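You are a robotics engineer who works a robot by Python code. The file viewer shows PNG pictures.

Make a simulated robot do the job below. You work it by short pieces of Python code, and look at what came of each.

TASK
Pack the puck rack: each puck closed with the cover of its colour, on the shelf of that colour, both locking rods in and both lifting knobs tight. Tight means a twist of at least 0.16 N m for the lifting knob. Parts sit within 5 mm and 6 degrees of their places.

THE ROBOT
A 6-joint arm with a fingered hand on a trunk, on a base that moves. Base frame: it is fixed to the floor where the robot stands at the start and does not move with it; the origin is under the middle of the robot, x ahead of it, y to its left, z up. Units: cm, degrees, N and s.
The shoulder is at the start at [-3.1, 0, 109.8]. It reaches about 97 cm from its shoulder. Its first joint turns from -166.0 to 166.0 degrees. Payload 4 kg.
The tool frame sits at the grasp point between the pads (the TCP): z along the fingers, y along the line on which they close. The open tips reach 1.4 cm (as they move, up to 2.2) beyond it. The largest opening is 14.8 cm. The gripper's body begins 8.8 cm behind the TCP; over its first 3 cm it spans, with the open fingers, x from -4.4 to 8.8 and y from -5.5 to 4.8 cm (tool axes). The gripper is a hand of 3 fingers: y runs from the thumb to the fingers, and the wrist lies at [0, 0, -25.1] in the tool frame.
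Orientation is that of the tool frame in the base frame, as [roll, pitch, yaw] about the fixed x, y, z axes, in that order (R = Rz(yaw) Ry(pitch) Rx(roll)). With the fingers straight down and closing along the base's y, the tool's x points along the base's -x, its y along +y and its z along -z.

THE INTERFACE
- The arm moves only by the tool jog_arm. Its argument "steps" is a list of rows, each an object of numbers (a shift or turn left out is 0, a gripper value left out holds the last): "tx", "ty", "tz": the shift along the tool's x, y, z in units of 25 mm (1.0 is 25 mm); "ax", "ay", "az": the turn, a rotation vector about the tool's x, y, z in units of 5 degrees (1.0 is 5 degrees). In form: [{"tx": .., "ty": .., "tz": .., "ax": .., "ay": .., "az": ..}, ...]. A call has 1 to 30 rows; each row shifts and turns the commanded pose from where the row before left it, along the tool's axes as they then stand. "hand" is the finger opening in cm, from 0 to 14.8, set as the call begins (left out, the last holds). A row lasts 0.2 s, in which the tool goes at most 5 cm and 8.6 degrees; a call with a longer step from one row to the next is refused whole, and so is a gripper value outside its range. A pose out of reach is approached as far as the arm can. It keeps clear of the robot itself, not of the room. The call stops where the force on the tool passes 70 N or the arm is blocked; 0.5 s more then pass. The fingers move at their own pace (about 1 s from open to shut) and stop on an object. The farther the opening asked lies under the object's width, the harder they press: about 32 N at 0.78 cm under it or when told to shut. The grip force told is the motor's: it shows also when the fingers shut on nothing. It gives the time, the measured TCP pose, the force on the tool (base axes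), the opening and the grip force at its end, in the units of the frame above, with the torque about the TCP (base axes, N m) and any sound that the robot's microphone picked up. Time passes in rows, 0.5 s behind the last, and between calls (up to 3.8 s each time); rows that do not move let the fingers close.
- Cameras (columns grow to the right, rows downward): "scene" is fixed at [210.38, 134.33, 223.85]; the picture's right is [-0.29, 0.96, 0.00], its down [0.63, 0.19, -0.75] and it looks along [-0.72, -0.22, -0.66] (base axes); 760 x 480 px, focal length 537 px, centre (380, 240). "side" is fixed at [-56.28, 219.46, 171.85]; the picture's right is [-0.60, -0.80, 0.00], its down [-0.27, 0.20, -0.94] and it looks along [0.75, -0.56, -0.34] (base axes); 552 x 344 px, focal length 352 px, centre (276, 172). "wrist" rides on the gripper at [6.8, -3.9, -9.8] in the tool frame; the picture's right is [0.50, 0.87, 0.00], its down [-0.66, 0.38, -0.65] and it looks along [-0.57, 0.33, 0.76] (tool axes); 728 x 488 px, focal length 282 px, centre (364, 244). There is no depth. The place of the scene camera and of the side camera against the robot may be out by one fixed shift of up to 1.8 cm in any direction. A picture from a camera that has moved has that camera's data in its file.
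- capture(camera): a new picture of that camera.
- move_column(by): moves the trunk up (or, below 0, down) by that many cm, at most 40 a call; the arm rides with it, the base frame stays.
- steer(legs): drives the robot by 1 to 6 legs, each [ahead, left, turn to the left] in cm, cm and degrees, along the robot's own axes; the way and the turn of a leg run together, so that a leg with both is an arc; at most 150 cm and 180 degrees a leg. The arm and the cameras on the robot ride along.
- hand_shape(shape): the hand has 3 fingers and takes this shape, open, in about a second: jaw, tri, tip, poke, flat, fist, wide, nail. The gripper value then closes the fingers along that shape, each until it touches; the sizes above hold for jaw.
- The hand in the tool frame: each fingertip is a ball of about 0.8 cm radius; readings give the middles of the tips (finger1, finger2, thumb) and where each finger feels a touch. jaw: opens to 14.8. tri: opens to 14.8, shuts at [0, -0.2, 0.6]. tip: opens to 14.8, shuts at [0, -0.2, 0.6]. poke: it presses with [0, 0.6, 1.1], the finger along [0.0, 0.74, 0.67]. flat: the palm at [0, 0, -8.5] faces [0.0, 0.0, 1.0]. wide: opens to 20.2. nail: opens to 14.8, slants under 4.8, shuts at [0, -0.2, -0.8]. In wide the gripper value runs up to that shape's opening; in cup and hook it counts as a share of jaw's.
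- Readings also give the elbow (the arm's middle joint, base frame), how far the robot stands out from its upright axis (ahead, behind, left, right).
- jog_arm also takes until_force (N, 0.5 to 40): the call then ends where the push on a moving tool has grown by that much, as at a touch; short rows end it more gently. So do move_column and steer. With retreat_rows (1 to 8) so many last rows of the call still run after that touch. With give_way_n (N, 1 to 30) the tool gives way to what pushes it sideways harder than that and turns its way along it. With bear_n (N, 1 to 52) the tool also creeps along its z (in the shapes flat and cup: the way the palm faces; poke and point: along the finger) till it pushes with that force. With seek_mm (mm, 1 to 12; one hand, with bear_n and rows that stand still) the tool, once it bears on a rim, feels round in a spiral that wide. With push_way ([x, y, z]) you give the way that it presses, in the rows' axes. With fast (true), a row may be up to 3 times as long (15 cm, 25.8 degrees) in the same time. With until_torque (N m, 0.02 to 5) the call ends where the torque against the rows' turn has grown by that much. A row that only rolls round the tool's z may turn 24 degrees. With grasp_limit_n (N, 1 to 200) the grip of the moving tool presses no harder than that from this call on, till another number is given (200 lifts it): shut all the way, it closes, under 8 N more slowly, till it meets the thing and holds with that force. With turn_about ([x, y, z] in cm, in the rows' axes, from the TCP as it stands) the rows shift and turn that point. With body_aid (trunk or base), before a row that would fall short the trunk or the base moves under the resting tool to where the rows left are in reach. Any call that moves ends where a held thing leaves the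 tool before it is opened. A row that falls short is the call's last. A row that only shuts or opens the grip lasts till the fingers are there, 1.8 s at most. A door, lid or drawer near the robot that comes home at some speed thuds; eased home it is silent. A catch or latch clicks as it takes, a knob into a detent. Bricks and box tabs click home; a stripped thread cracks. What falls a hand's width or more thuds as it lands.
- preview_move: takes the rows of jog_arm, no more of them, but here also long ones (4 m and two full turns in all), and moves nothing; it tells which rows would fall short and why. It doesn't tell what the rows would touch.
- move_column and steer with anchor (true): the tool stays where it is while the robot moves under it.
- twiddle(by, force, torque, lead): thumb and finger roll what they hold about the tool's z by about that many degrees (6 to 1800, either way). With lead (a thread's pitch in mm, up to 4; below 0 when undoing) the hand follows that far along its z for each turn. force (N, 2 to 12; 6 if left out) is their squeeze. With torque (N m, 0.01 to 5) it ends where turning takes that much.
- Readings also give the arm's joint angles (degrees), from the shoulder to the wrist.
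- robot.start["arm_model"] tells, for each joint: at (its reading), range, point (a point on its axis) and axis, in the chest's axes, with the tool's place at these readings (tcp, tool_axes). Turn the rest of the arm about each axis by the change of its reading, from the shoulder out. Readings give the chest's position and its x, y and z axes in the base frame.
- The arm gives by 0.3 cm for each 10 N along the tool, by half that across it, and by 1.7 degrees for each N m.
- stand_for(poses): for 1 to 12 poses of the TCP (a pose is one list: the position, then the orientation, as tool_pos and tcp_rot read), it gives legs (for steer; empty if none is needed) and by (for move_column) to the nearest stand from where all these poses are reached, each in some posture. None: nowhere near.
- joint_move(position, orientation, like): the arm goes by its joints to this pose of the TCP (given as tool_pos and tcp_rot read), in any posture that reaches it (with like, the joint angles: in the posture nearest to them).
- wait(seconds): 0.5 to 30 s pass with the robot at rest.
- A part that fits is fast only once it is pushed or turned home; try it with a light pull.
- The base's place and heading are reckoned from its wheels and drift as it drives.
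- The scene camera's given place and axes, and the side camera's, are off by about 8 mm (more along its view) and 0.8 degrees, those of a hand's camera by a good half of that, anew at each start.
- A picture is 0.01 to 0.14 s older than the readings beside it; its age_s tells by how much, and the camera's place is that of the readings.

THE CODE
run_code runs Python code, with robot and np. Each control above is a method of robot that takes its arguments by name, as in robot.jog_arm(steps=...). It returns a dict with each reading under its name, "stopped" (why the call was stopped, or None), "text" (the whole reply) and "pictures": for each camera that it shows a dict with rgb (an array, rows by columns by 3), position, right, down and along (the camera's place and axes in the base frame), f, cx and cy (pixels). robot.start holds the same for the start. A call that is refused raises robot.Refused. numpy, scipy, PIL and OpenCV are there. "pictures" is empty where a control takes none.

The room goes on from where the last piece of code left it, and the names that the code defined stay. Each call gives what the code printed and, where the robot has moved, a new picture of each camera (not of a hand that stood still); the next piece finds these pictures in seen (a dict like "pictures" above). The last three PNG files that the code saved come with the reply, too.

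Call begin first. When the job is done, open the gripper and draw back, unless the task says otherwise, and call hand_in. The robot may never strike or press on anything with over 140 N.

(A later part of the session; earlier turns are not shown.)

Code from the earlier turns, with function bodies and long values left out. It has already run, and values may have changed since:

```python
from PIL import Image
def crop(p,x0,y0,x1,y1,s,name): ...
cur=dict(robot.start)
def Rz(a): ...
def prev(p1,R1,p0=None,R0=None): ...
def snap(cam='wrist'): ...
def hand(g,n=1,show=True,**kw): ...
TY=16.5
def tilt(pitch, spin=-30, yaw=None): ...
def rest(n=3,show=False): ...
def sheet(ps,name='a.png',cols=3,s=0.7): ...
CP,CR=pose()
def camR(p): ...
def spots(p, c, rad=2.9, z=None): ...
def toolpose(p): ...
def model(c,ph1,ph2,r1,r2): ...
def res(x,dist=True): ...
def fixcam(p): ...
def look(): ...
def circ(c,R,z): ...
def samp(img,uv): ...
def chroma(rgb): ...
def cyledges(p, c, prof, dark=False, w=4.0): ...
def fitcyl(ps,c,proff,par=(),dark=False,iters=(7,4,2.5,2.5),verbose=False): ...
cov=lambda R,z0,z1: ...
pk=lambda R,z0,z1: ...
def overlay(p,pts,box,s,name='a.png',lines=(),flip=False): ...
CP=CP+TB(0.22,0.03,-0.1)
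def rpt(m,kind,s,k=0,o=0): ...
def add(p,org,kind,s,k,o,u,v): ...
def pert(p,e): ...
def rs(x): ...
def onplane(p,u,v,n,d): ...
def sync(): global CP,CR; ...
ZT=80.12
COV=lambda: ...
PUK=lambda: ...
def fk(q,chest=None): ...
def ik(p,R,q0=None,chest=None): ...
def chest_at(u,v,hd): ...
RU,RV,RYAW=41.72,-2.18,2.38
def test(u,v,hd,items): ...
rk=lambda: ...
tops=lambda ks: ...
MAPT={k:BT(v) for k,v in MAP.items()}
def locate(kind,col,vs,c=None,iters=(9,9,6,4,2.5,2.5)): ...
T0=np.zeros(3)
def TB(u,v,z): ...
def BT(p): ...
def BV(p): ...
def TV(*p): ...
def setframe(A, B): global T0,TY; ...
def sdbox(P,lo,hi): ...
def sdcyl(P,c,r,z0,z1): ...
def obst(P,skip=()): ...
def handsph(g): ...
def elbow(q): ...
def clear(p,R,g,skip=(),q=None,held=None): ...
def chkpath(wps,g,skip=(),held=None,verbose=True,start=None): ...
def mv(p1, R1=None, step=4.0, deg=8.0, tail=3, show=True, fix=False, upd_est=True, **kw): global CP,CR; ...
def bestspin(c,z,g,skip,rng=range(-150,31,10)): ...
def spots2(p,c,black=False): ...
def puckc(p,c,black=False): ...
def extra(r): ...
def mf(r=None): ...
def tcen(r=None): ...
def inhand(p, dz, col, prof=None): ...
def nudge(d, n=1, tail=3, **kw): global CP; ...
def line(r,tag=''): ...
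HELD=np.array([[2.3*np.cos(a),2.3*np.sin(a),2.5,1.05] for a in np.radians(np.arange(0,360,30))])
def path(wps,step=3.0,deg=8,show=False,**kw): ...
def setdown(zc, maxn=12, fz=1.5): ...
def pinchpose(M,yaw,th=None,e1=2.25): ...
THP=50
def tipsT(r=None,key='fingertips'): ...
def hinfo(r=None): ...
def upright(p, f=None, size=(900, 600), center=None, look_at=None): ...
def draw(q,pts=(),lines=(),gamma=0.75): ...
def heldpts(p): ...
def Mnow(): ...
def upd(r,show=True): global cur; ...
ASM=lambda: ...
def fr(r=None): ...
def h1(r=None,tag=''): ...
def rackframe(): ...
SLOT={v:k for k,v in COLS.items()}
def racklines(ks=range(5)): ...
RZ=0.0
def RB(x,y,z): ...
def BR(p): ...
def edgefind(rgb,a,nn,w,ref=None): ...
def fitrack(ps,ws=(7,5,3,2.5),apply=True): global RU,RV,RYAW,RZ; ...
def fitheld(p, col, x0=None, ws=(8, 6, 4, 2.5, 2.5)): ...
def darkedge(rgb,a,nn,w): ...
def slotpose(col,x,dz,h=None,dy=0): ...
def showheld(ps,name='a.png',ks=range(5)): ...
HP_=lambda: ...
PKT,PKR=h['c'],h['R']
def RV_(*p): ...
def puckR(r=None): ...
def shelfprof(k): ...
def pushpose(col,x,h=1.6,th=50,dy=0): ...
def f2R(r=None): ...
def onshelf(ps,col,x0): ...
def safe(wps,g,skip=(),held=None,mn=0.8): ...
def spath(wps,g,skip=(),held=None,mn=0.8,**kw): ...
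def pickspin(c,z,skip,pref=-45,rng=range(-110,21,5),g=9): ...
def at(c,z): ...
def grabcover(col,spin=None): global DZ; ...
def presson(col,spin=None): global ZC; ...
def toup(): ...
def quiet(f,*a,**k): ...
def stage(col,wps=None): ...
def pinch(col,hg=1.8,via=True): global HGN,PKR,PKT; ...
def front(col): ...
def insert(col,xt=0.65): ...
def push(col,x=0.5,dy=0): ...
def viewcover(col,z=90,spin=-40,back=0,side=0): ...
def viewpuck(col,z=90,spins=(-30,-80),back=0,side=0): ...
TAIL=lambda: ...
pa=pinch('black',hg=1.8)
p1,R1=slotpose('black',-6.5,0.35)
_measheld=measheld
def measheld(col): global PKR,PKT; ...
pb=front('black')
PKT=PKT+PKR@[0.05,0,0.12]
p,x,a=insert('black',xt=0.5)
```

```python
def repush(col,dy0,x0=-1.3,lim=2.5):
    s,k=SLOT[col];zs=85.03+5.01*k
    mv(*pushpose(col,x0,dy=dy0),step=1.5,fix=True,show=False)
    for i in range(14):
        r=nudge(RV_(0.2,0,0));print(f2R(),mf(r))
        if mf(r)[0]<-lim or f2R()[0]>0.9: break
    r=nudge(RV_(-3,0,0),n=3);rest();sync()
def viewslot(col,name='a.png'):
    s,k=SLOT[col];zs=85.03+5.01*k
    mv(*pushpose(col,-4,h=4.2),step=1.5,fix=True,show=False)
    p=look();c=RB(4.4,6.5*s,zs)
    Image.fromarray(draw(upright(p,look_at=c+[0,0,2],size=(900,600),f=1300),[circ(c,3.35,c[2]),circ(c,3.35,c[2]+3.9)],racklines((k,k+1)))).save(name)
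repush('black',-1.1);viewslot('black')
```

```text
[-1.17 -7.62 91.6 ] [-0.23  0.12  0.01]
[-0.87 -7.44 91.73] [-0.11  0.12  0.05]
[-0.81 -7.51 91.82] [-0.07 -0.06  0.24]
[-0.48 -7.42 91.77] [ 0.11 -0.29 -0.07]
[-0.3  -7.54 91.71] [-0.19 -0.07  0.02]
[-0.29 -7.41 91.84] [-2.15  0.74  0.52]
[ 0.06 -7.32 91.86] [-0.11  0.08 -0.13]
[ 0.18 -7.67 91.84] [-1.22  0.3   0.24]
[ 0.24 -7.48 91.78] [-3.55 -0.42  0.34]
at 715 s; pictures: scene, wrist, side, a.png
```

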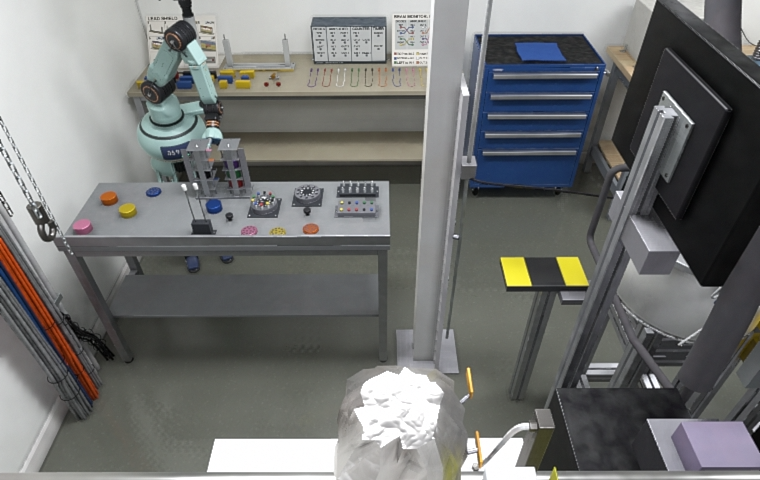

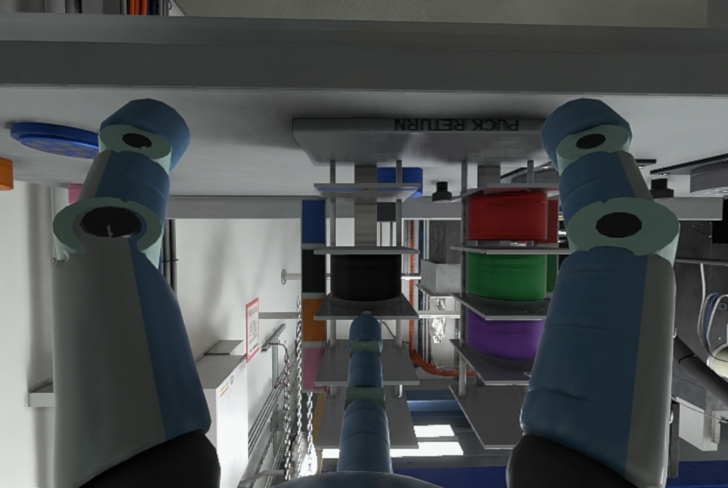

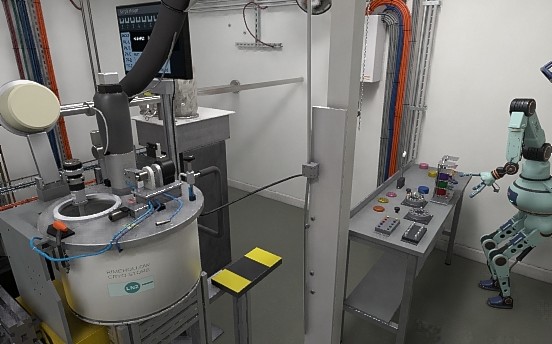

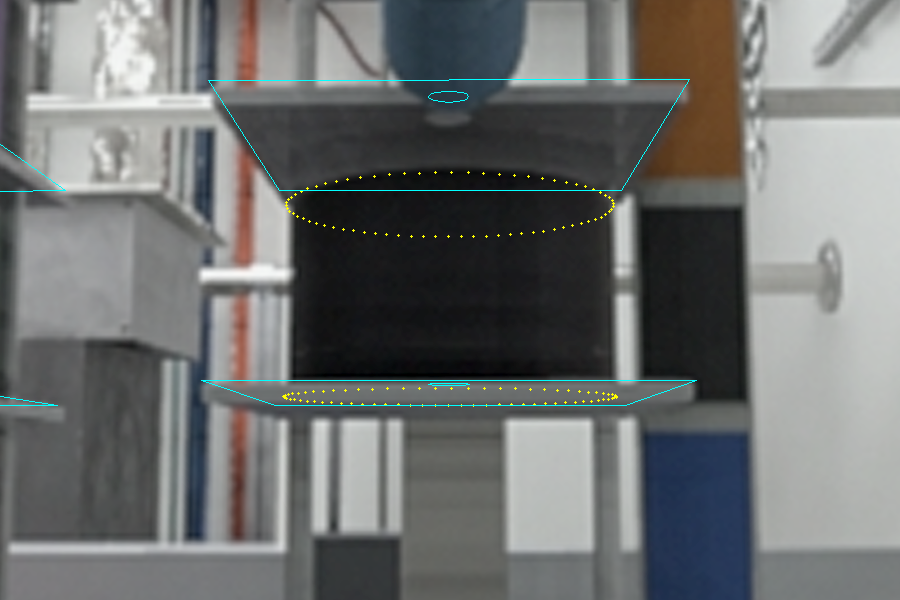

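```python
quiet(spath,[pushpose('black',-7,h=4.2)],14.8)
quiet(toup)
quiet(spath,[(TB(38,-27,110),tilt(0,-30)),(TB(45,-34,98),tilt(0,-30))],14.8,mn=1.5)
viewpuck('blue',spins=(-30,-80))
c=TB(*MAPT['cov','blue'])
print(bestspin(c,82.8,9,[('cov','blue')],range(-170,71,10)))
for sp_ in (-150,-120,30,60):
    print(sp_);chkpath([(TB(60,-25,92),tilt(0,sp_)),(TB(59,-4,92),tilt(0,sp_)),(at(c,88),tilt(0,sp_)),(at(c,82.8),tilt(0,sp_))],9,skip=[('cov','blue'),'table'])
```

```text
puck (array([ 45.49, -34.13,  81.33]), (13, 0.001, 81.23))
puck (array([ 45.56, -34.11,  81.33]), (13, 0.002, 81.23))
[(1.42, -170), (2.18, -160), (2.5, -150), (2.48, -140), (1.86, -130), (1.37, -120), (1.03, -110), (0.83, -100), (0.76, -90), (0.45, -80), (0.1, -70), (-0.48, -60), (0.04, -50), (0.4, -40), (-0.58, -30), (-1.21, -20), (-1.82, -10), (-2.05, 0), (-1.24, 10), (0.01, 20), (0.76, 30), (0.78, 40), (0.62, 50), (0.81, 60), (1.42, 70)]
-150
  wp [ 60. -25.  92.] clear (4.2, 'rack', 61) ikerr 0.0 dq 9 q [12. 35.  0. 83.  2. 54. 70.]
  wp [59. -4. 92.] clear (4.1, 'rack', 57) ikerr 0.0 dq 3 q [-7. 45.  0. 62. -1. 64. 91.]
  wp [57.55 -3.81 88.  ] clear (3.1, 'rack', 24) ikerr 0.0 dq 2 q [-8. 46.  0. 67. -1. 58. 92.]
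  wp [57.55 -3.81 82.8 ] clear (2.22, 'rack', 63) ikerr 0.0 dq 2 q [-8. 51.  0. 67. -2. 53. 92.]
-120
  wp [ 60. -25.  92.] clear (3.49, 'rack', 61) ikerr 0.0 dq 6 q [12. 35.  0. 83.  2. 54. 40.]
  wp [59. -4. 92.] clear (2.57, 'rack', 39) ikerr 0.0 dq 3 q [-7. 45.  0. 62. -1. 64. 61.]
  wp [57.55 -3.81 88.  ] clear (2.32, 'shelf', 36) ikerr 0.0 dq 2 q [-8. 46.  0. 67. -1. 58. 62.]
  wp [57.55 -3.81 82.8 ] clear (1.37, 'rack', 30) ikerr 0.0 dq 2 q [-8. 51.  0. 67. -2. 53. 62.]
30
  wp [ 60. -25.  92.] clear (7.49, ('puk', 'blue'), 30) ikerr 0.0 dq 7 q [  12.   35.    0.   83.    2.   54. -110.]
  wp [59. -4. 92.] clear (1.54, 'rack', 9) ikerr 0.0 dq 3 q [ -7.  45.   0.  62.  -1.  64. -89.]
  wp [57.55 -3.81 88.  ] clear (1.02, 'shelf', 6) ikerr 0.0 dq 2 q [ -8.  46.   0.  67.  -1.  58. -88.]
  wp [57.55 -3.81 82.8 ] clear (0.59, 'shelf', 9) ikerr 0.0 dq 2 q [ -8.  51.   0.  67.  -2.  53. -88.]
60
  wp [ 60. -25.  92.] clear (7.49, ('puk', 'blue'), 30) ikerr 0.0 dq 7 q [  12.   35.    0.   83.    2.   54. -140.]
  wp [59. -4. 92.] clear (2.25, 'rack', 9) ikerr 0.0 dq 3 q [  -7.   45.    0.   62.   -1.   64. -119.]
  wp [57.55 -3.81 88.  ] clear (0.81, 'rack', 9) ikerr 0.0 dq 2 q [  -8.   46.    0.   67.   -1.   58. -118.]
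  wp [57.55 -3.81 82.8 ] clear (0.81, 'rack', 9) ikerr 0.0 dq 2 q [  -8.   51.    0.   67.   -2.   53. -118.]
at 726 s; pictures: scene, wrist, side
```

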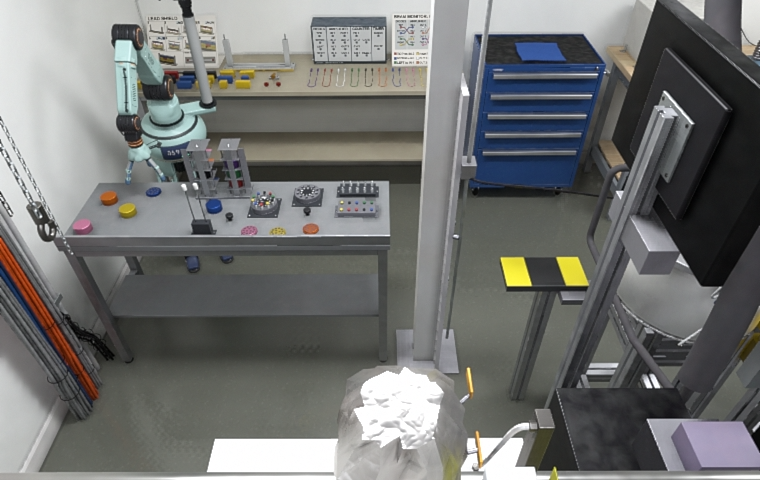

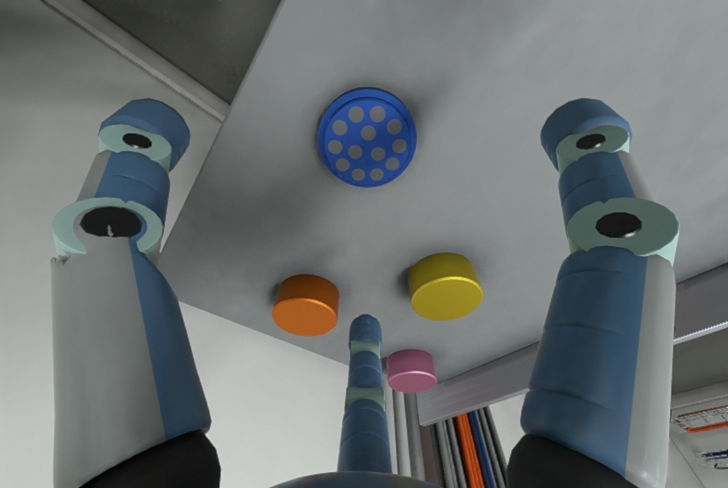

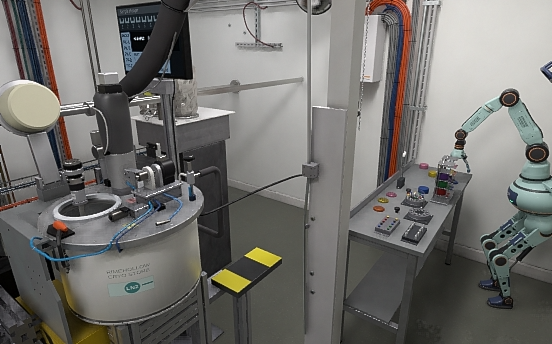

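```python
hand(9,n=2,show=False)
quiet(spath,[(TB(60,-25,92),tilt(0,-150)),(TB(59,-4,92),tilt(0,-150)),(at(c,88),tilt(0,-150))],9,mn=2,step=2.5)
p=look();a=locate('cov','blue',[p]);print(BT(a[0]),a[1:],MAPT['cov','blue'])
s=snap('side');crop(s,400,110,510,220,8,'a.png')
s=snap('scene');crop(s,150,80,270,230,6,'b.png')
```

```text
[57.81 -3.75 83.35] (74, np.float64(0.49879668335185845)) [57.55 -3.81 83.35]
at 733 s; pictures: scene, wrist, side, a.png, b.png
```

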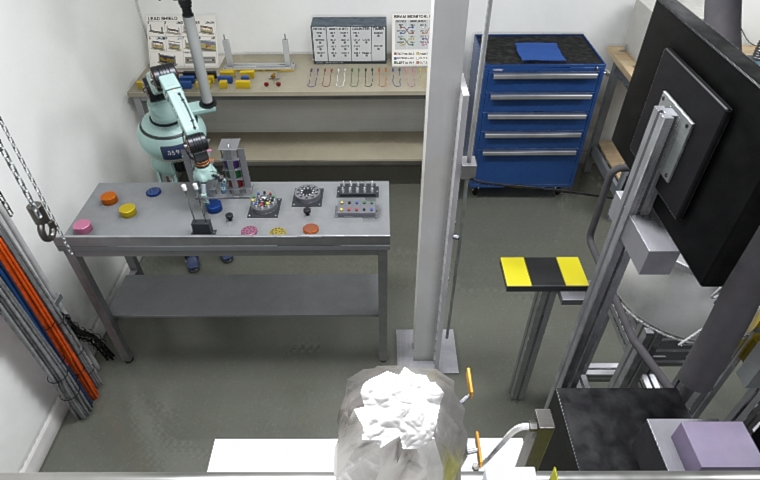

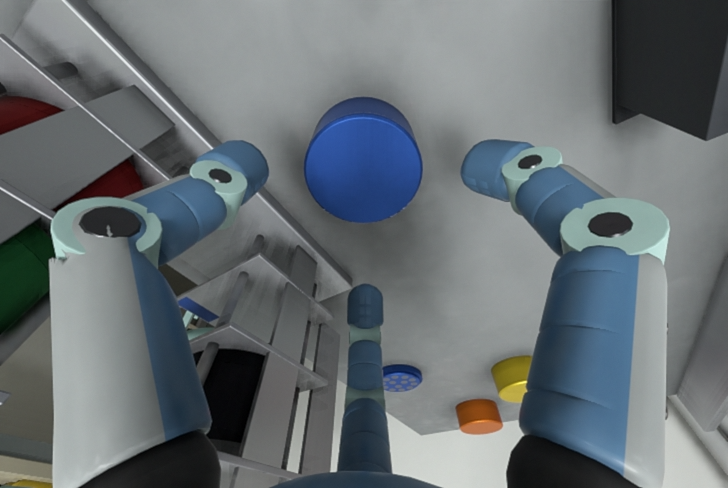

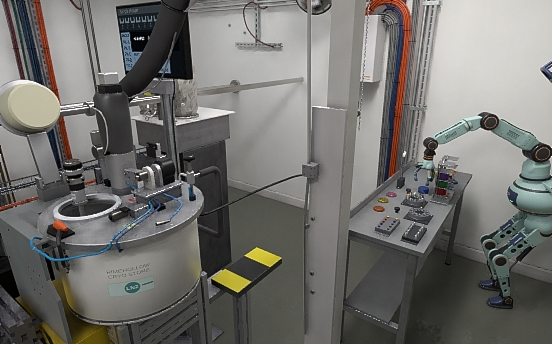

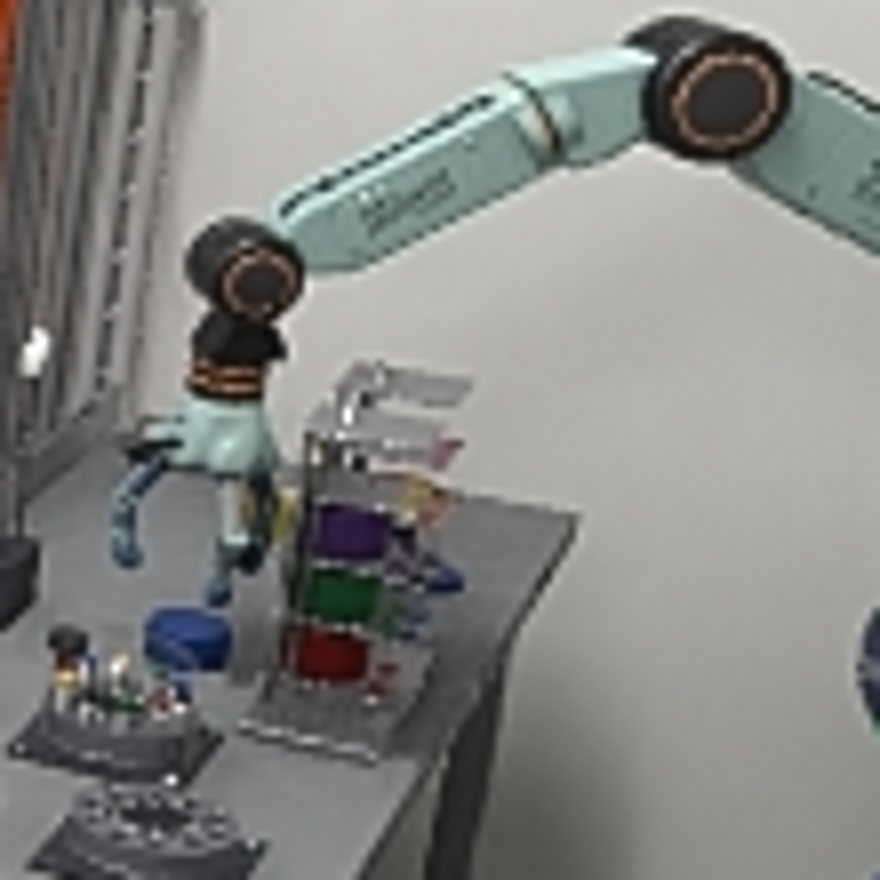

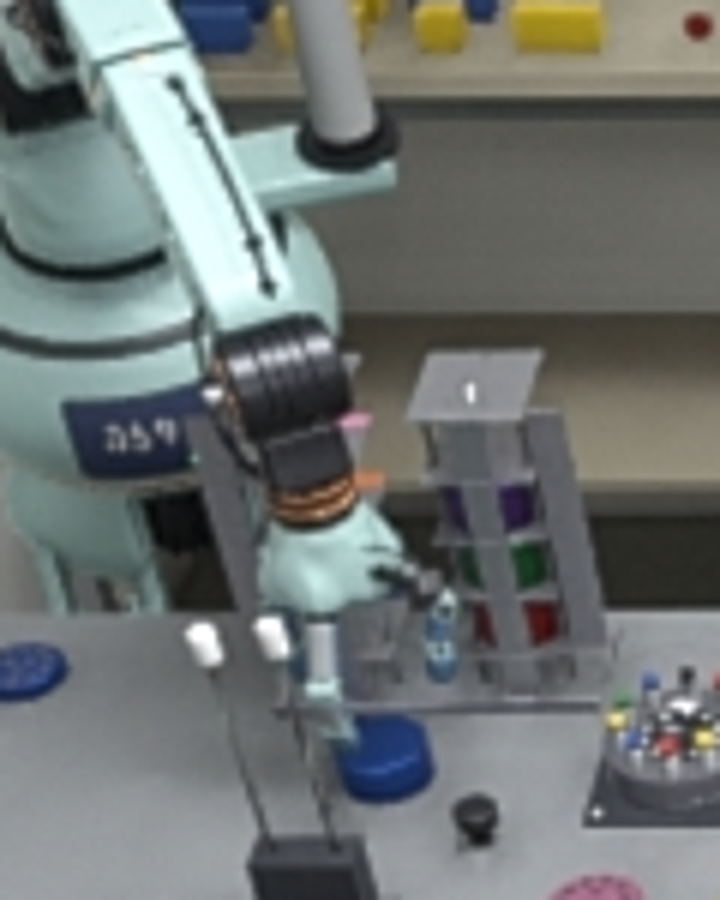

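```python
MAPT['cov','blue']=np.array([57.7,-3.77,83.35])
grabcover('blue',spin=-150)
quiet(spath,[(TB(60,-4,90),CR),(TB(60,-25,90),CR),(TB(52,-32,90),tilt(0,-60))],6.3,held=HELD,mn=1.5,step=2.5)
ok,p=presson('blue')
```

```text
spin -150 None
T [57.65 -3.7  87.61] err [-0.05  0.07  0.11] [-0.04 -0.14 -0.08] F [-0.87 -0.47 -0.1 ] gap 8.96 gf 0.0 q [-8. 47.  0. 67. -2. 57. 92.]  
 t 738.7 gap 6.15 gf 26.9 r [3.83 3.83 3.77] touch [1, 1, 1] F [ 0.    0.21 -0.06]  
dz 2.719999999999999 F [-0.12  0.13 -0.15] cen [-0.01  0.06  3.3 ]
spin -45 6.06
T [ 45.64 -34.22  88.81] err [ 0.12 -0.1  -0.19] [0.35 0.21 0.02] F [0.03 0.1  0.3 ] gap 6.15 gf 26.3 q [ 20.  20.   0. 119.   6.  33. -47.]  {'touch': [[2.9, 1.56, 0.5], [-2.84, 1.63, 0.54], [0.09, -3.28, 0.53]]}
in hand (array([0.03, 0.06]), 39, np.float64(0.25)) [array([0.01, 0.  , 3.28])]
T [ 45.58 -34.13  84.64] err [0.06 0.03 0.02] [ 0.25  0.15 -0.09] F [-0.67  0.2   0.  ] gap 6.15 gf 26.8 q [ 20.  26.   0. 119.   7.  27. -48.]  {'touch': [[2.86, 1.67, 0.54], [-2.88, 1.64, 0.57], [0.14, -3.28, 0.48]]}
 cmd [ 45.55 -34.14  83.48] pos [ 45.63 -34.14  83.61] F [0.18 0.72 3.01] T [-0.06  0.03  0.02] gap 6.14 gf 27.4  {'heard': 'snap'}
pressed cmd [ 45.55 -34.14  83.33] pos [ 45.65 -34.13  83.58] F [-2.03 -0.1   8.01] T [-0.12  0.06  0.02] gap 6.16 gf 27.2  
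seat height 80.86 snap True
weight [ 0.02  0.11 -1.57]
at 758 s; pictures: scene, wrist, side
```

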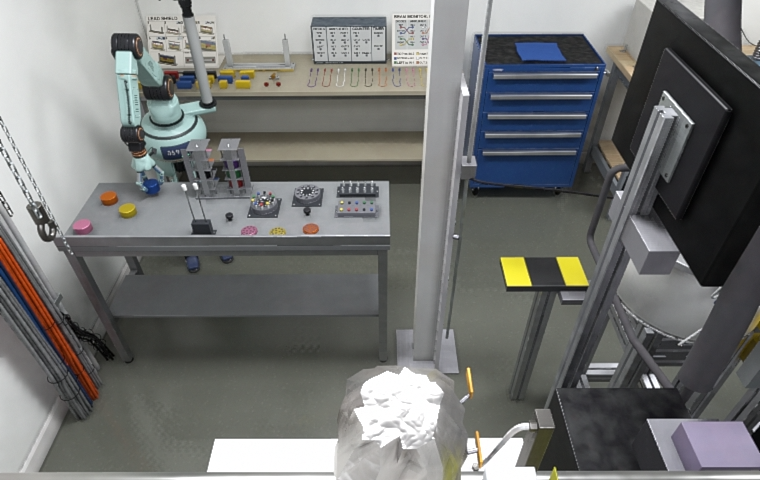

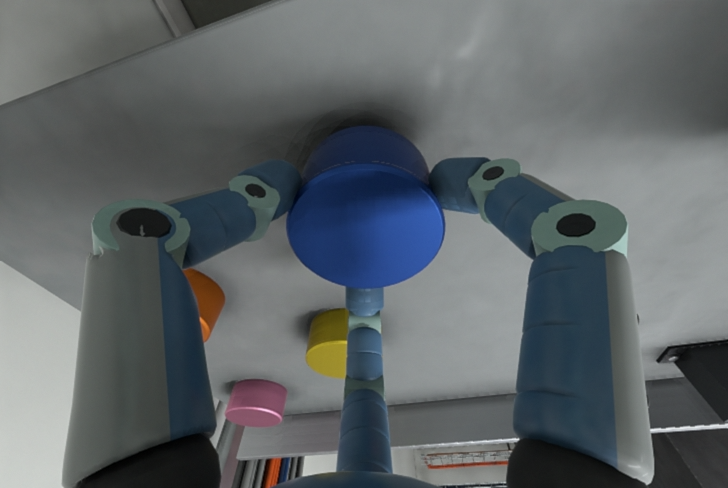

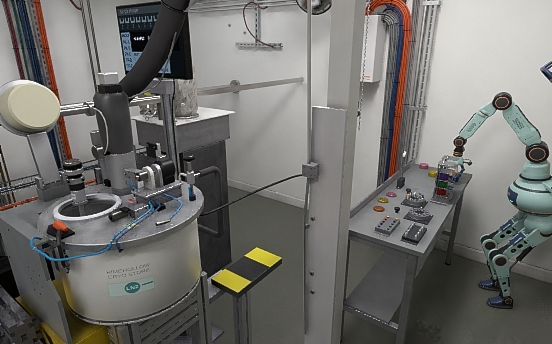

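```python
stage('blue',[(TB(45,-34,93),CR),(TB(42,-32,106),tilt(0,-30))]+TAIL())
pa=pinch('blue',hg=1.95)
p1,R1=slotpose('blue',-6.5,0.35)
t=prev(p1,R1,TB(33,16,p1[2]),R1);print(t)
if t.startswith('every'): pb=front('blue');showheld([pa,pb],ks=(0,1))
```

```text
T [38.94 18.61 86.49] err [-0.21 -0.39 -0.09] [-0.34 -0.38 -0.18] F [-0.28 -0.23 -1.2 ] gap 6.12 gf 26.3 q [-34.  53.   0.  59.  -6.  61.   0.]  {'touch': [[2.86, 1.62, 0.44], [-2.9, 1.5, 0.47], [0.01, -3.41, 0.5]]}
set cmd [39.15 18.98 83.44] pos [39.31 19.14 83.51] F [0.56 0.16 1.31] T [-0.06  0.09  0.01] gap 6.13 gf 26.4  
staged [39.31 19.14] [39.1  19.08 84.15] (49, np.float64(0.28029833613804933))
T [37.38 19.09 80.64] err [-0.06 -0.02 -0.06] [ 0.13  0.07 -0.19] F [ 0.37  0.2  -0.4 ] gap 9.78 gf 0.1 q [-50.  58.   0.  81. -80.  54.  15.]  
 t 786.6 gap 7.85 gf 0.0 r [4.75 4.73 4.72] touch [0, 0, 1] F [-0.04 -0.09  0.12]  
 t 787.7 gap 6.52 gf 9.9 r [2.65 4.41 4.28] touch [0, 1, 1] F [ 0.3  -0.48  0.76]  
 t 789.1 gap 6.44 gf 9.7 r [2.65 4.32 4.28] touch [0, 1, 1] F [-0.01 -0.13 -1.42]  
{'x': array([-0.47,  0.05,  0.3 , -1.26, -0.24]), 'n': 78, 'med': np.float64(0.41)}
every row is in reach
fingertips at the last pose, as now bent (base frame): [[33.6, 0.8, 84.0], [35.3, 5.5, 87.3], [37.9, -1.6, 87.5]]
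 t 796.3 gap 6.46 gf 10.0 r [2.43 4.32 4.28] touch [0, 1, 1] F [-0.12  0.35 -1.47]  
{'x': array([-0.34,  0.1 ,  0.33,  0.14, -1.75]), 'n': 86, 'med': np.float64(0.27)}
puck [-5.83 -6.4  85.41] axis [-0.04 -0.01  1.  ]
at 796 s; pictures: scene, wrist, side, a.png
```

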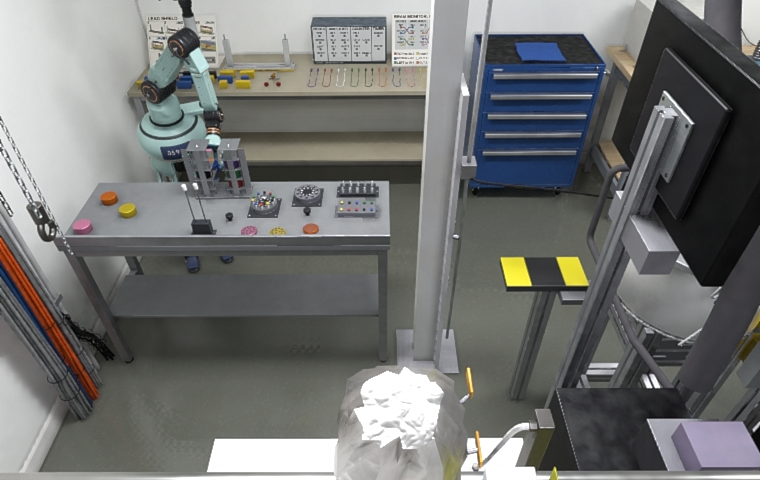

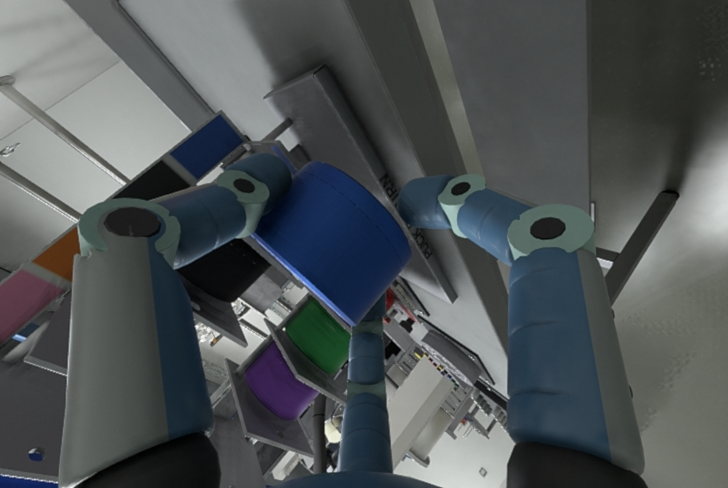

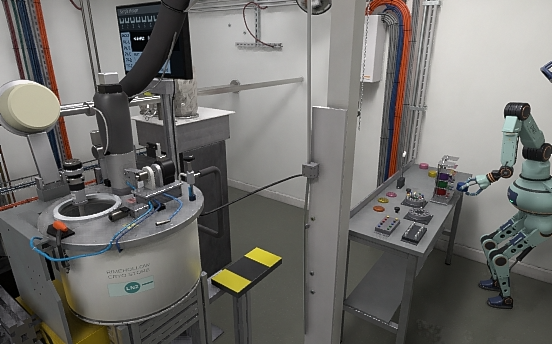

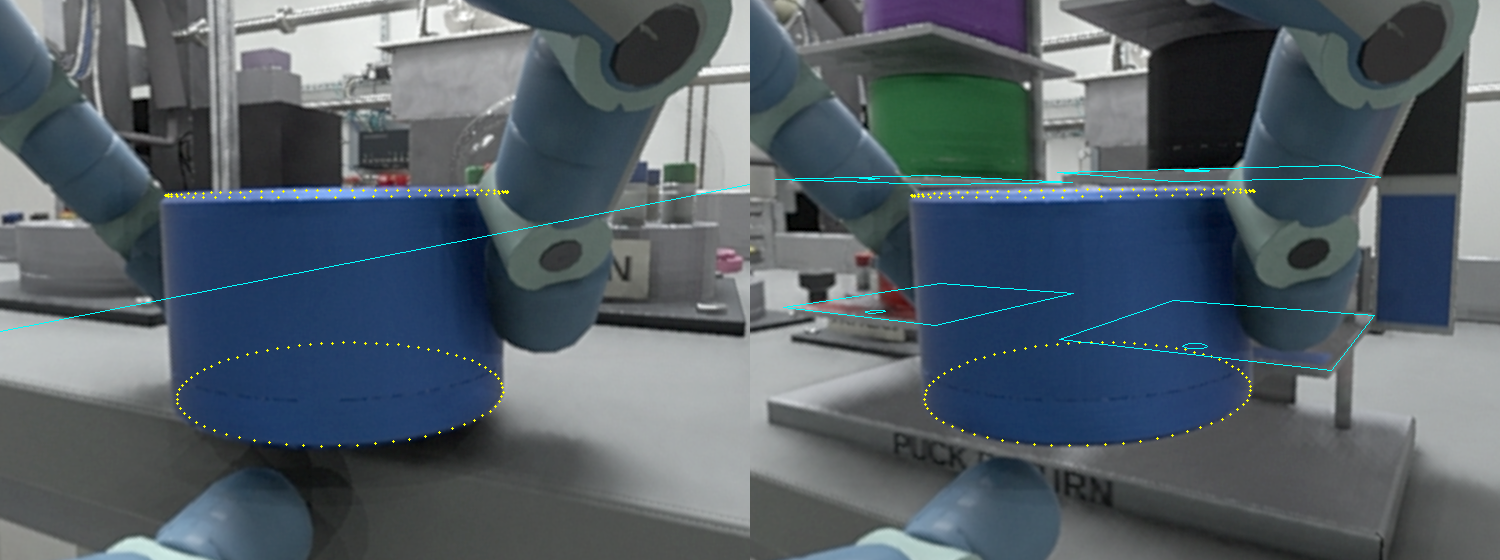

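```python
_onshelf=onshelf
def onshelf(ps,col,x0):
    a=_onshelf(ps,col,x0)
    if a[0] is None or a[2]>0.5 or abs(a[0][0]-x0)>0.7: return (None,a[1],a[2])
    return a
p,x,a=insert('blue',xt=0.45)
t=prev(*pushpose('blue',-7));print(t)
if t.startswith('every'): push('blue',x)
```

```text
[-1.16 -6.27 85.24]  t 803.9 gap 6.46 gf 10.2 r [2.43 4.32 4.28] touch [0, 1, 1] F [-0.04 -0.19 -1.32]  
down [-1.06 -6.43 84.99]  t 806.6 gap 6.48 gf 10.1 r [2.43 4.32 4.28] touch [0, 1, 1] F [-0.56 -0.13 -0.27]  
in [ 0.51 -6.6  85.32] [ 0.01 -0.01 -0.02]  t 814.3 gap 6.48 gf 10.0 r [2.43 4.32 4.28] touch [0, 1, 1] F [ 0.    0.88 -1.51]  
down [ 0.68 -6.64 85.16]  t 817.0 gap 6.48 gf 10.2 r [2.43 4.32 4.28] touch [0, 1, 1] F [0.22 0.22 1.54]  
 t 818.4 gap 8.56 gf 0.1 r [5.01 5.1  5.09] touch [] F [0.15 0.18 0.65]  
on shelf (array([ 0.42, -0.31]), 56, np.float64(0.27))
every row is in reach
fingertips at the last pose, as now bent (base frame): [[27.8, 3.5, 78.4], [34.0, 0.9, 84.4], [30.7, -5.1, 78.4]]
front view (array([ 0.6 , -0.08]), 27, np.float64(0.28))
pushed [ 0.25 -6.46 86.84]  t 840.6 gap 14.62 gf 0.0 r [8.31 8.2  8.19] touch [0, 1, 0] F [-2.5  -0.25  0.51]  
final (array([ 4.37, -0.04]), 38, np.float64(0.3))
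at 843 s; pictures: scene, wrist, side, a.png
```

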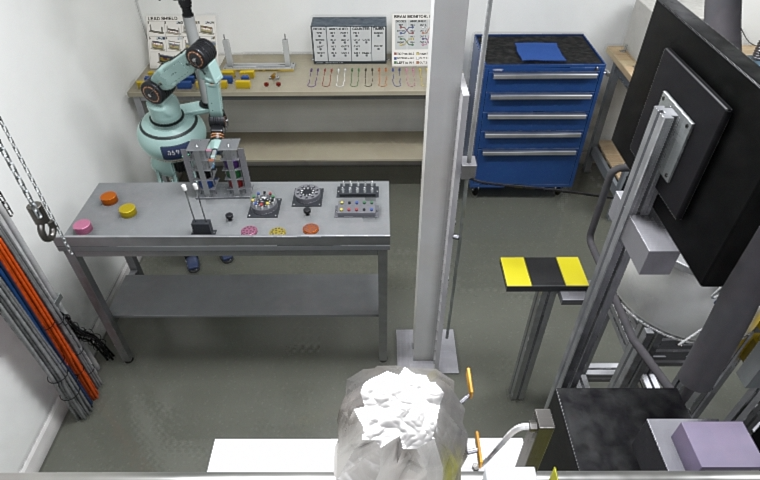

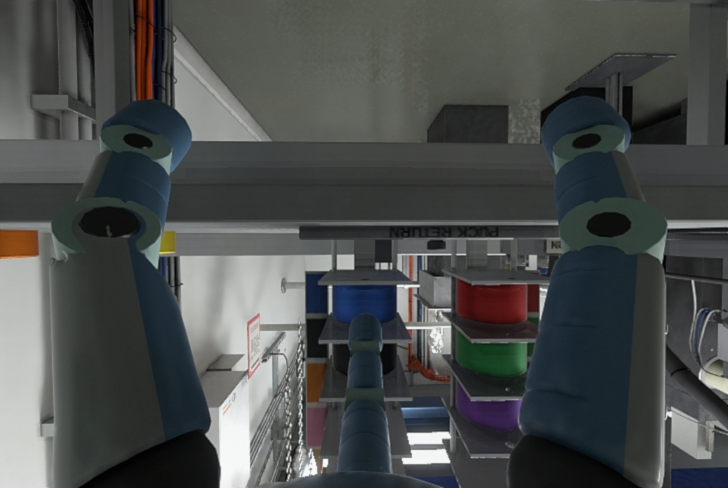

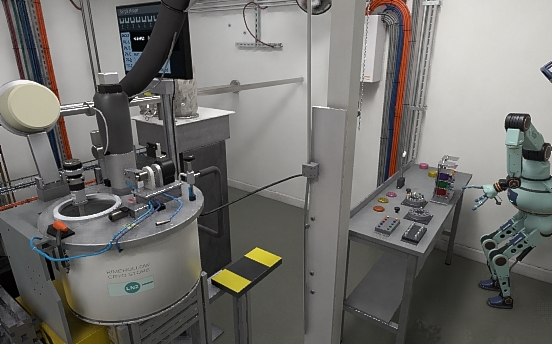

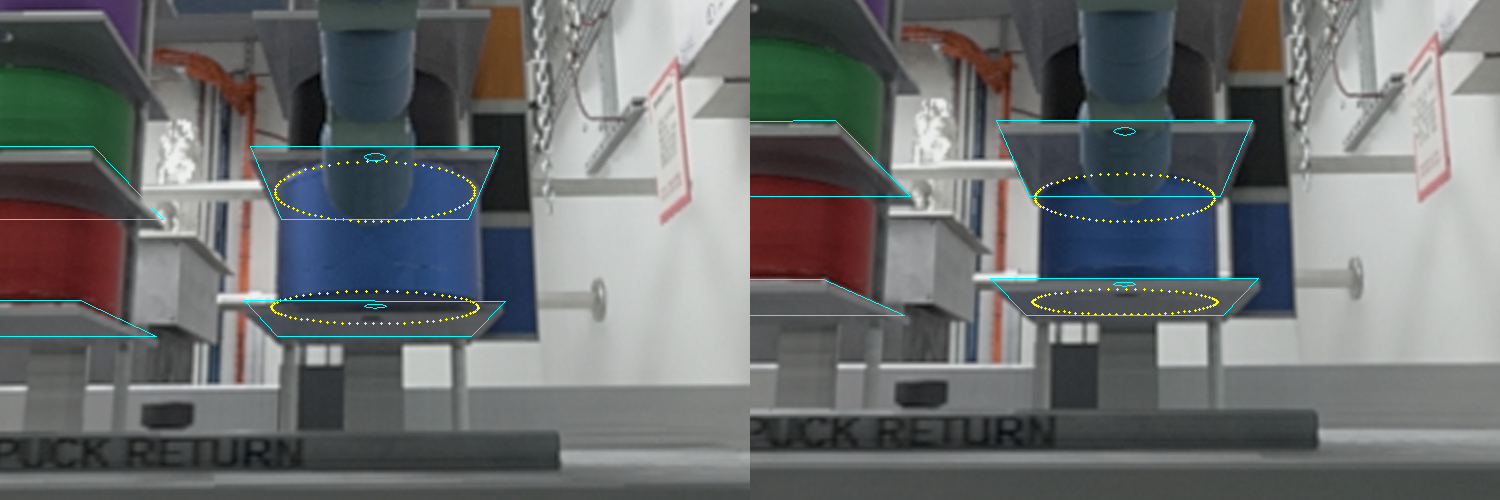

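```python
quiet(toup)
quiet(spath,[(TB(38,-27,110),tilt(0,-30)),(TB(48,-36,98),tilt(0,-30))],14.8,mn=1.5)
def test(u,v,hd,items,seed=(0,-30)):
    ch=chest_at(u,v,hd)
    for nm,(p,R) in items:
        d=Rz(-hd)@(p-25*R[:,2]-ch[0]);j1=-np.degrees(np.arctan2(d[1],d[0]-3))
        q,e=ik(p,R,[j1,20,0,90,seed[0],50,seed[1]],ch);print(nm,q.round(0),round(e,2))
hd=5
test(8,28,hd,[(str(k),(at(TB(*MAPT[k]),83.6),tilt(0,-30))) for k in MAPT if k[0]=='puk']+[(str(c),(TB(*c,82.8),tilt(0,-30))) for c in [(47,-25),(57.7,-4),(42.5,19),(39.4,-24)]])
test(8,28,hd,[('stage',pinchpose(TB(39.4,-24,82),TY))]+[(c+str(x),slotpose(c,x,0.3)) for c in('yellow','orange','pink') for x in(-7,0.7)]+[('push'+c+str(x),pushpose(c,x)) for c in('yellow','orange','pink') for x in(-7,0.4)],seed=(85,-140))
```

```text
('puk', 'pink') [  0.  61.   0.  44.   0.  66. -72.] 0.0
('puk', 'yellow') [-10.  60.   0.  47.  -2.  65. -62.] 0.0
('puk', 'orange') [-21.  56.   0.  55.  -4.  61. -49.] 0.0
(47, -25) [  40.   61.    0.   51.    6.   62. -115.] 0.0
(57.7, -4) [ 20.  48.   0.  74.   4.  50. -94.] 0.0
(42.5, 19) [  3.  24.   0. 127.   1.  20. -76.] 0.0
(39.4, -24) [  45.   52.    0.   71.    8.   52. -122.] 0.0
stage [  43.   44.    0.   95.   16.   13. -172.] 15.26
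yellow-7 [  26.  -17.    0.  147.   26.   10. -172.] 11.32
yellow0.7 [  21.   -8.    0.  138.   30.   10. -172.] 9.85
orange-7 [  38.    7.    0.  128.   18.   12. -172.] 14.35
orange0.7 [  33.   12.    0.  119.   23.   15. -172.] 12.67
pink-7 [  40.    1.    0.  126.   20.   21. -172.] 13.85
pink0.7 [  35.    7.    0.  117.   25.   22. -172.] 12.07
pushyellow-7 [  56.    0.    0.  141.   62.   45. -172.] 7.95
pushyellow0.4 [  46.    4.    0.  137.   70.   40. -172.] 6.69
pushorange-7 [  63.   26.    0.  116.   57.   52. -172.] 8.26
pushorange0.4 [  55.   27.    0.  113.   64.   48. -172.] 6.96
pushpink-7 [  65.   20.    0.  117.   58.   55. -172.] 6.97
pushpink0.4 [  56.   21.    0.  115.   64.   51. -172.] 5.66
at 850 s; pictures: scene, wrist, side
```

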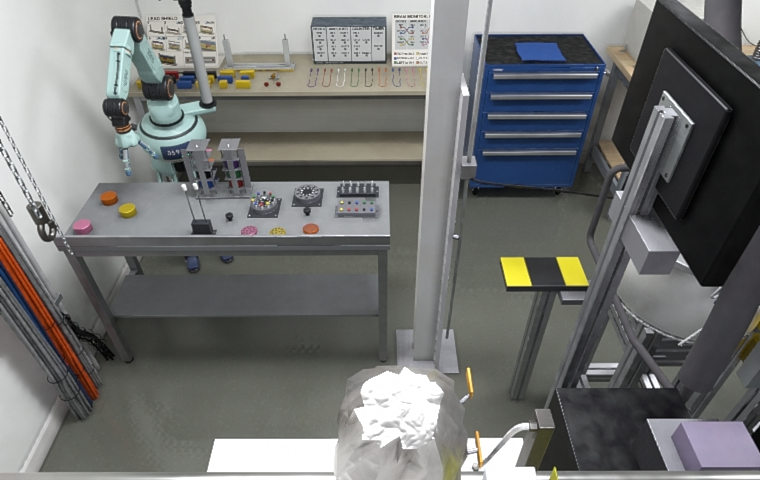

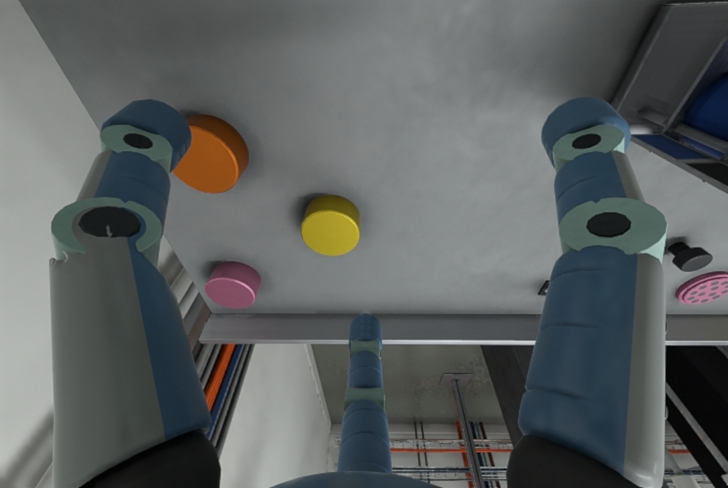

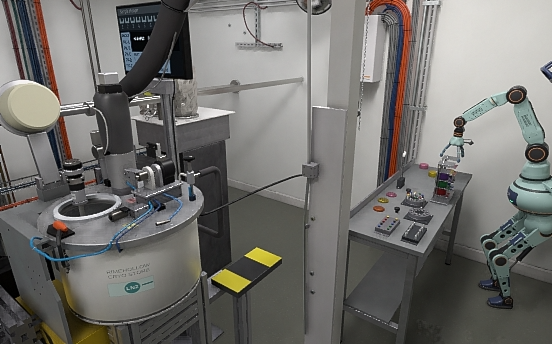

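```python
def putdown(kind,col,u,v,zc,spin):
    mv(TB(u,v,zc+0.45),tilt(0,spin),step=1.5,fix=True,show=False)
    for i in range(12):
        r=nudge([0,0,-0.12])
        if mf(r)[2]>0.6: break
    line(r,'set');c=BT(r['tool_pos'])[:2]
    hand(9,n=3,show=False);MAPT[kind,col]=np.r_[c,ZT+(4.03 if kind=='asm' else 3.23)]
    mv(TB(u,v,90),step=2,show=False)
viewcover('yellow');grabcover('yellow')
quiet(spath,[(TB(60,-25,90),tilt(0,-150)),(TB(60,-4,90),tilt(0,-150)),(TB(58.5,-4,86),tilt(0,-150))],6.3,held=HELD,mn=1.5,step=2.5)
putdown('cov','yellow',58.5,-4,ZT+DZ,-150)
quiet(spath,[(TB(60,-4,92),CR),(TB(60,-25,92),CR),(TB(58,-45,92),tilt(0,-40))],9,mn=1.5,step=2.5)
hand(14.8,n=2,show=False)
viewcover('pink',back=3,side=2);grabcover('pink')
quiet(spath,[(TB(60,-40,90),tilt(0,-45)),(TB(47.5,-25.5,86),tilt(0,-80))],6.3,held=HELD,mn=1.5,step=2.5)
putdown('cov','pink',47.5,-25.5,ZT+DZ,-80)
```

```text
cover [ 60.35 -40.02  83.35] (72, np.float64(0.26733325118407514)) diff [-0.05  0.03  0.  ]
spin -45 4.2
T [ 60.49 -39.86  87.36] err [ 0.12  0.17 -0.14] [-0.   -0.    0.12] F [-0.06 -0.19  0.5 ] gap 9.63 gf 0.1 q [ 27.  38.   0.  86.   5.  48. -52.]  
 t 858.4 gap 6.19 gf 27.3 r [3.86 3.75 3.63] touch [1, 1, 1] F [-0.   -0.04 -0.09]  
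dz 2.6599999999999966 F [-0.11 -0.04 -0.62] cen [ 0.1  -0.07  3.28]
set cmd [58.57 -4.03 82.71] pos [58.43 -4.02 82.81] F [-0.26 -0.11  1.21] T [0.03 0.02 0.03] gap 6.15 gf 26.8  
cover [ 71.19 -54.9   83.35] (69, np.float64(0.2905433498437429)) diff [ 0.04 -0.07  0.  ]
spin -45 1.88
T [ 71.03 -54.88  87.4 ] err [-0.15 -0.01 -0.1 ] [-0.07  0.21  0.02] F [0.36 0.83 0.4 ] gap 8.25 gf 0.2 q [ 38.  64.   0.  36.   6.  73. -62.]  
 t 892.6 gap 6.24 gf 28.8 r [3.88 3.49 3.75] touch [1, 1, 1] F [0.11 0.2  0.03]  
dz 2.539999999999992 F [ 0.14 -0.21 -0.42] cen [ 0.07 -0.06  3.29]
set cmd [ 47.46 -25.46  82.64] pos [ 47.41 -25.56  82.64] F [-0.4   0.03  2.85] T [-0.05  0.09  0.01] gap 6.21 gf 29.3
at 909 s; pictures: scene, wrist, side
```

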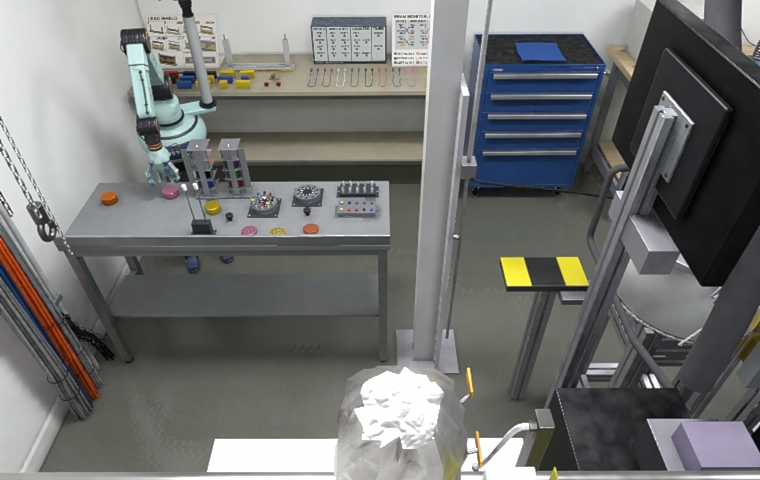

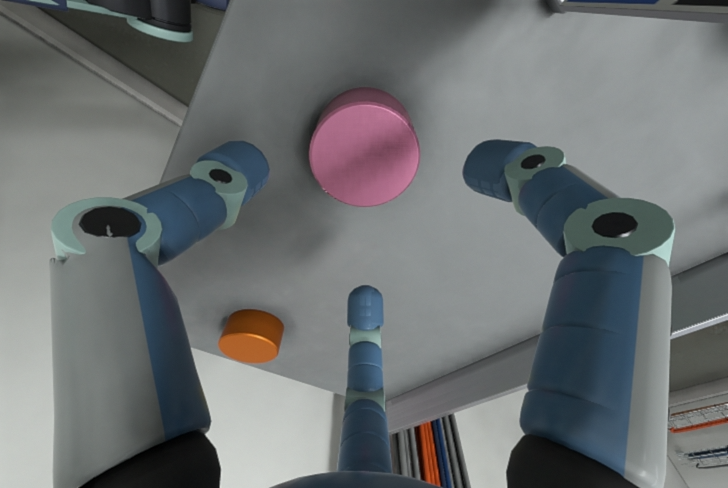

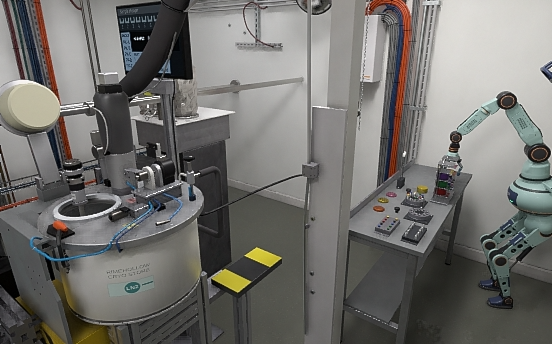

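```python
quiet(spath,[(TB(50,-42,92),tilt(0,-40))],9,mn=1.5)
hand(14.8,n=2,show=False)
viewcover('orange');grabcover('orange')
quiet(spath,[(TB(48,-45,95),CR),(TB(42,-32,106),tilt(0,-30)),(TB(37,-20,113),tilt(0,-30)),(TB(36,19,113),tilt(0,-30)),(TB(41.5,19,86),tilt(0,-30))],6.3,held=HELD,mn=1.5)
putdown('cov','orange',41.5,19,ZT+DZ,-30)
quiet(spath,[(TB(36,19,114),tilt(0,-30)),(TB(40,-20,116),tilt(0,-30))],9,mn=1.5,hand=14.8)
print(cur['robot x, y, heading'],BT([*cur['robot x, y, heading'][:2],0]),cur['stands out'])
```

```text
cover [ 51.75 -51.42  83.35] (72, np.float64(0.24629813321971195)) diff [ 0.01 -0.04  0.  ]
spin -45 15.85
T [ 51.75 -51.33  87.6 ] err [-0.    0.08  0.1 ] [-0.07 -0.07  0.22] F [ 0.19 -0.06  0.8 ] gap 9.32 gf 0.0 q [ 40.  32.   0. 102.   9.  40. -69.]  
 t 918.4 gap 6.18 gf 27.8 r [3.92 3.75 3.62] touch [1, 1, 1] F [ 0.03  0.12 -0.34]  
dz 2.6099999999999994 F [-0.28 -0.14 -0.29] cen [0.06 0.05 3.31]
set cmd [41.51 18.96 82.51] pos [41.59 19.03 82.78] F [ 0.06 -1.45  4.16] T [-0.05 -0.03  0.01] gap 6.16 gf 28.0  
[15.23, -32.96, 39.8] [  5.27 -35.84   0.  ] [46.5, 29.2, 35.2, 26.0]
at 947 s; pictures: scene, wrist, side
```

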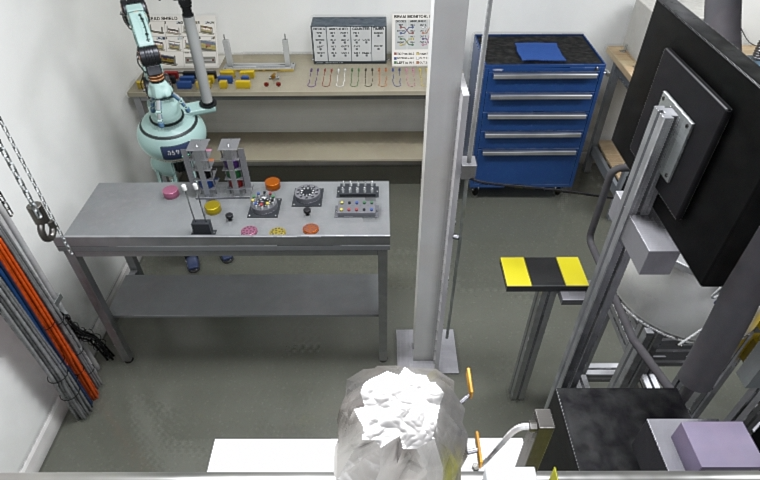

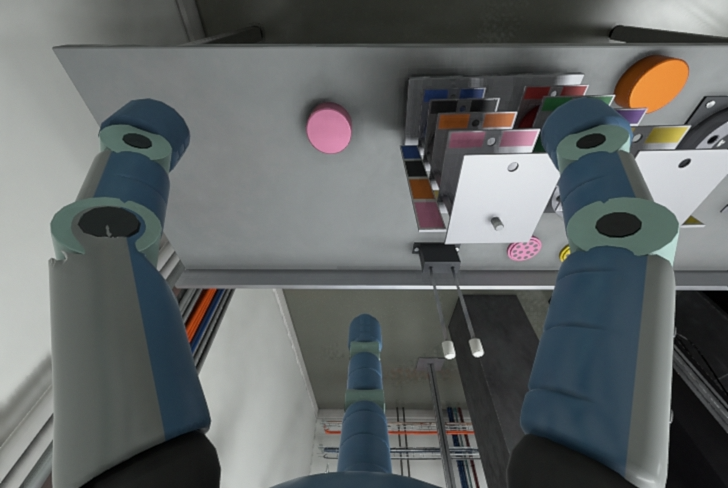

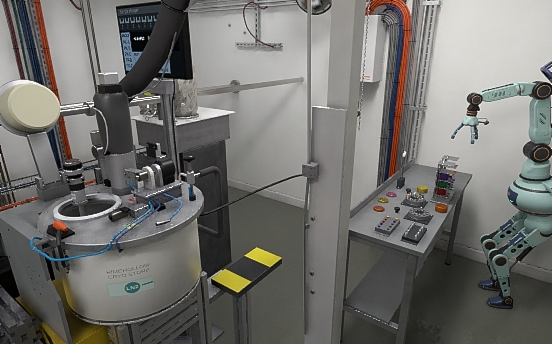

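```python
def drive(u,v,hd):
    x,y,h=cur['robot x, y, heading']
    def leg(u,v,hd=None):
        x,y,h=cur['robot x, y, heading'];d=Rz(-h)@(TB(u,v,0)-[x,y,0])
        r=upd(robot.steer(legs=[[float(d[0]),float(d[1]),0]]),False);print(BT([*r['robot x, y, heading'][:2],0]),r['robot x, y, heading'][2],r['stopped'] or '',r.get('heard',''));return r
    def turn(a):
        d=a-cur['robot x, y, heading'][2]
        if abs(d)>1.5: r=upd(robot.steer(legs=[[0,0,float(d)]]),False);print('turn',r['robot x, y, heading'],r['stopped'] or '')
    turn(TY);u0=BT([x,y,0])[0]
    leg(min(u,u0,6),v)
    turn(TY+hd)
    p=BT([*cur['robot x, y, heading'][:2],0])
    if np.linalg.norm(p[:2]-[u,v])>1: leg(u,v)
    rest();sync();print('tool',BT(CP))
def reloc(ps,ws=(12,9,6,4,2.5,2.5)):
    # move the table frame so that the rack keeps its table coordinates
    global RU,RV,RYAW,RZ,TY,T0
    old=(RU,RV,RYAW);x=fitrack(ps,ws)
    o=TB(RU,RV,0);yaw=TY+RYAW
    RU,RV,RYAW=old;TY=yaw-RYAW;T0=o-Rz(TY)@np.array([RU,RV,0]);print('frame',round(TY,2),T0,'RZ',round(RZ,2))
drive(8,27,0)
quiet(spath,[(TB(34,-2,114),tilt(0,-30))],14.8,mn=2);Q=[look()]
quiet(spath,[(TB(28,-2,113),tilt(0,-30)),(TB(28,-2,105),tilt(0,-30))],14.8,mn=2);Q.append(look())
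reloc(Q)
overlay(Q[1],[],(200,170,540,440),3,lines=racklines());
```

```text
turn [15.1, -32.97, 17.1] 
[ 6.06 25.36  0.  ] 16.4  
[ 8.45 27.15  0.  ] 16.4  
tool [ 46.15  27.77 115.89]
rack [42.24 -2.45  0.18  1.67  0.4 ] n 435 med 0.34
frame 16.29 [0.35 0.04 0.  ] RZ 0.18
at 962 s; pictures: scene, wrist, side, a.png
```

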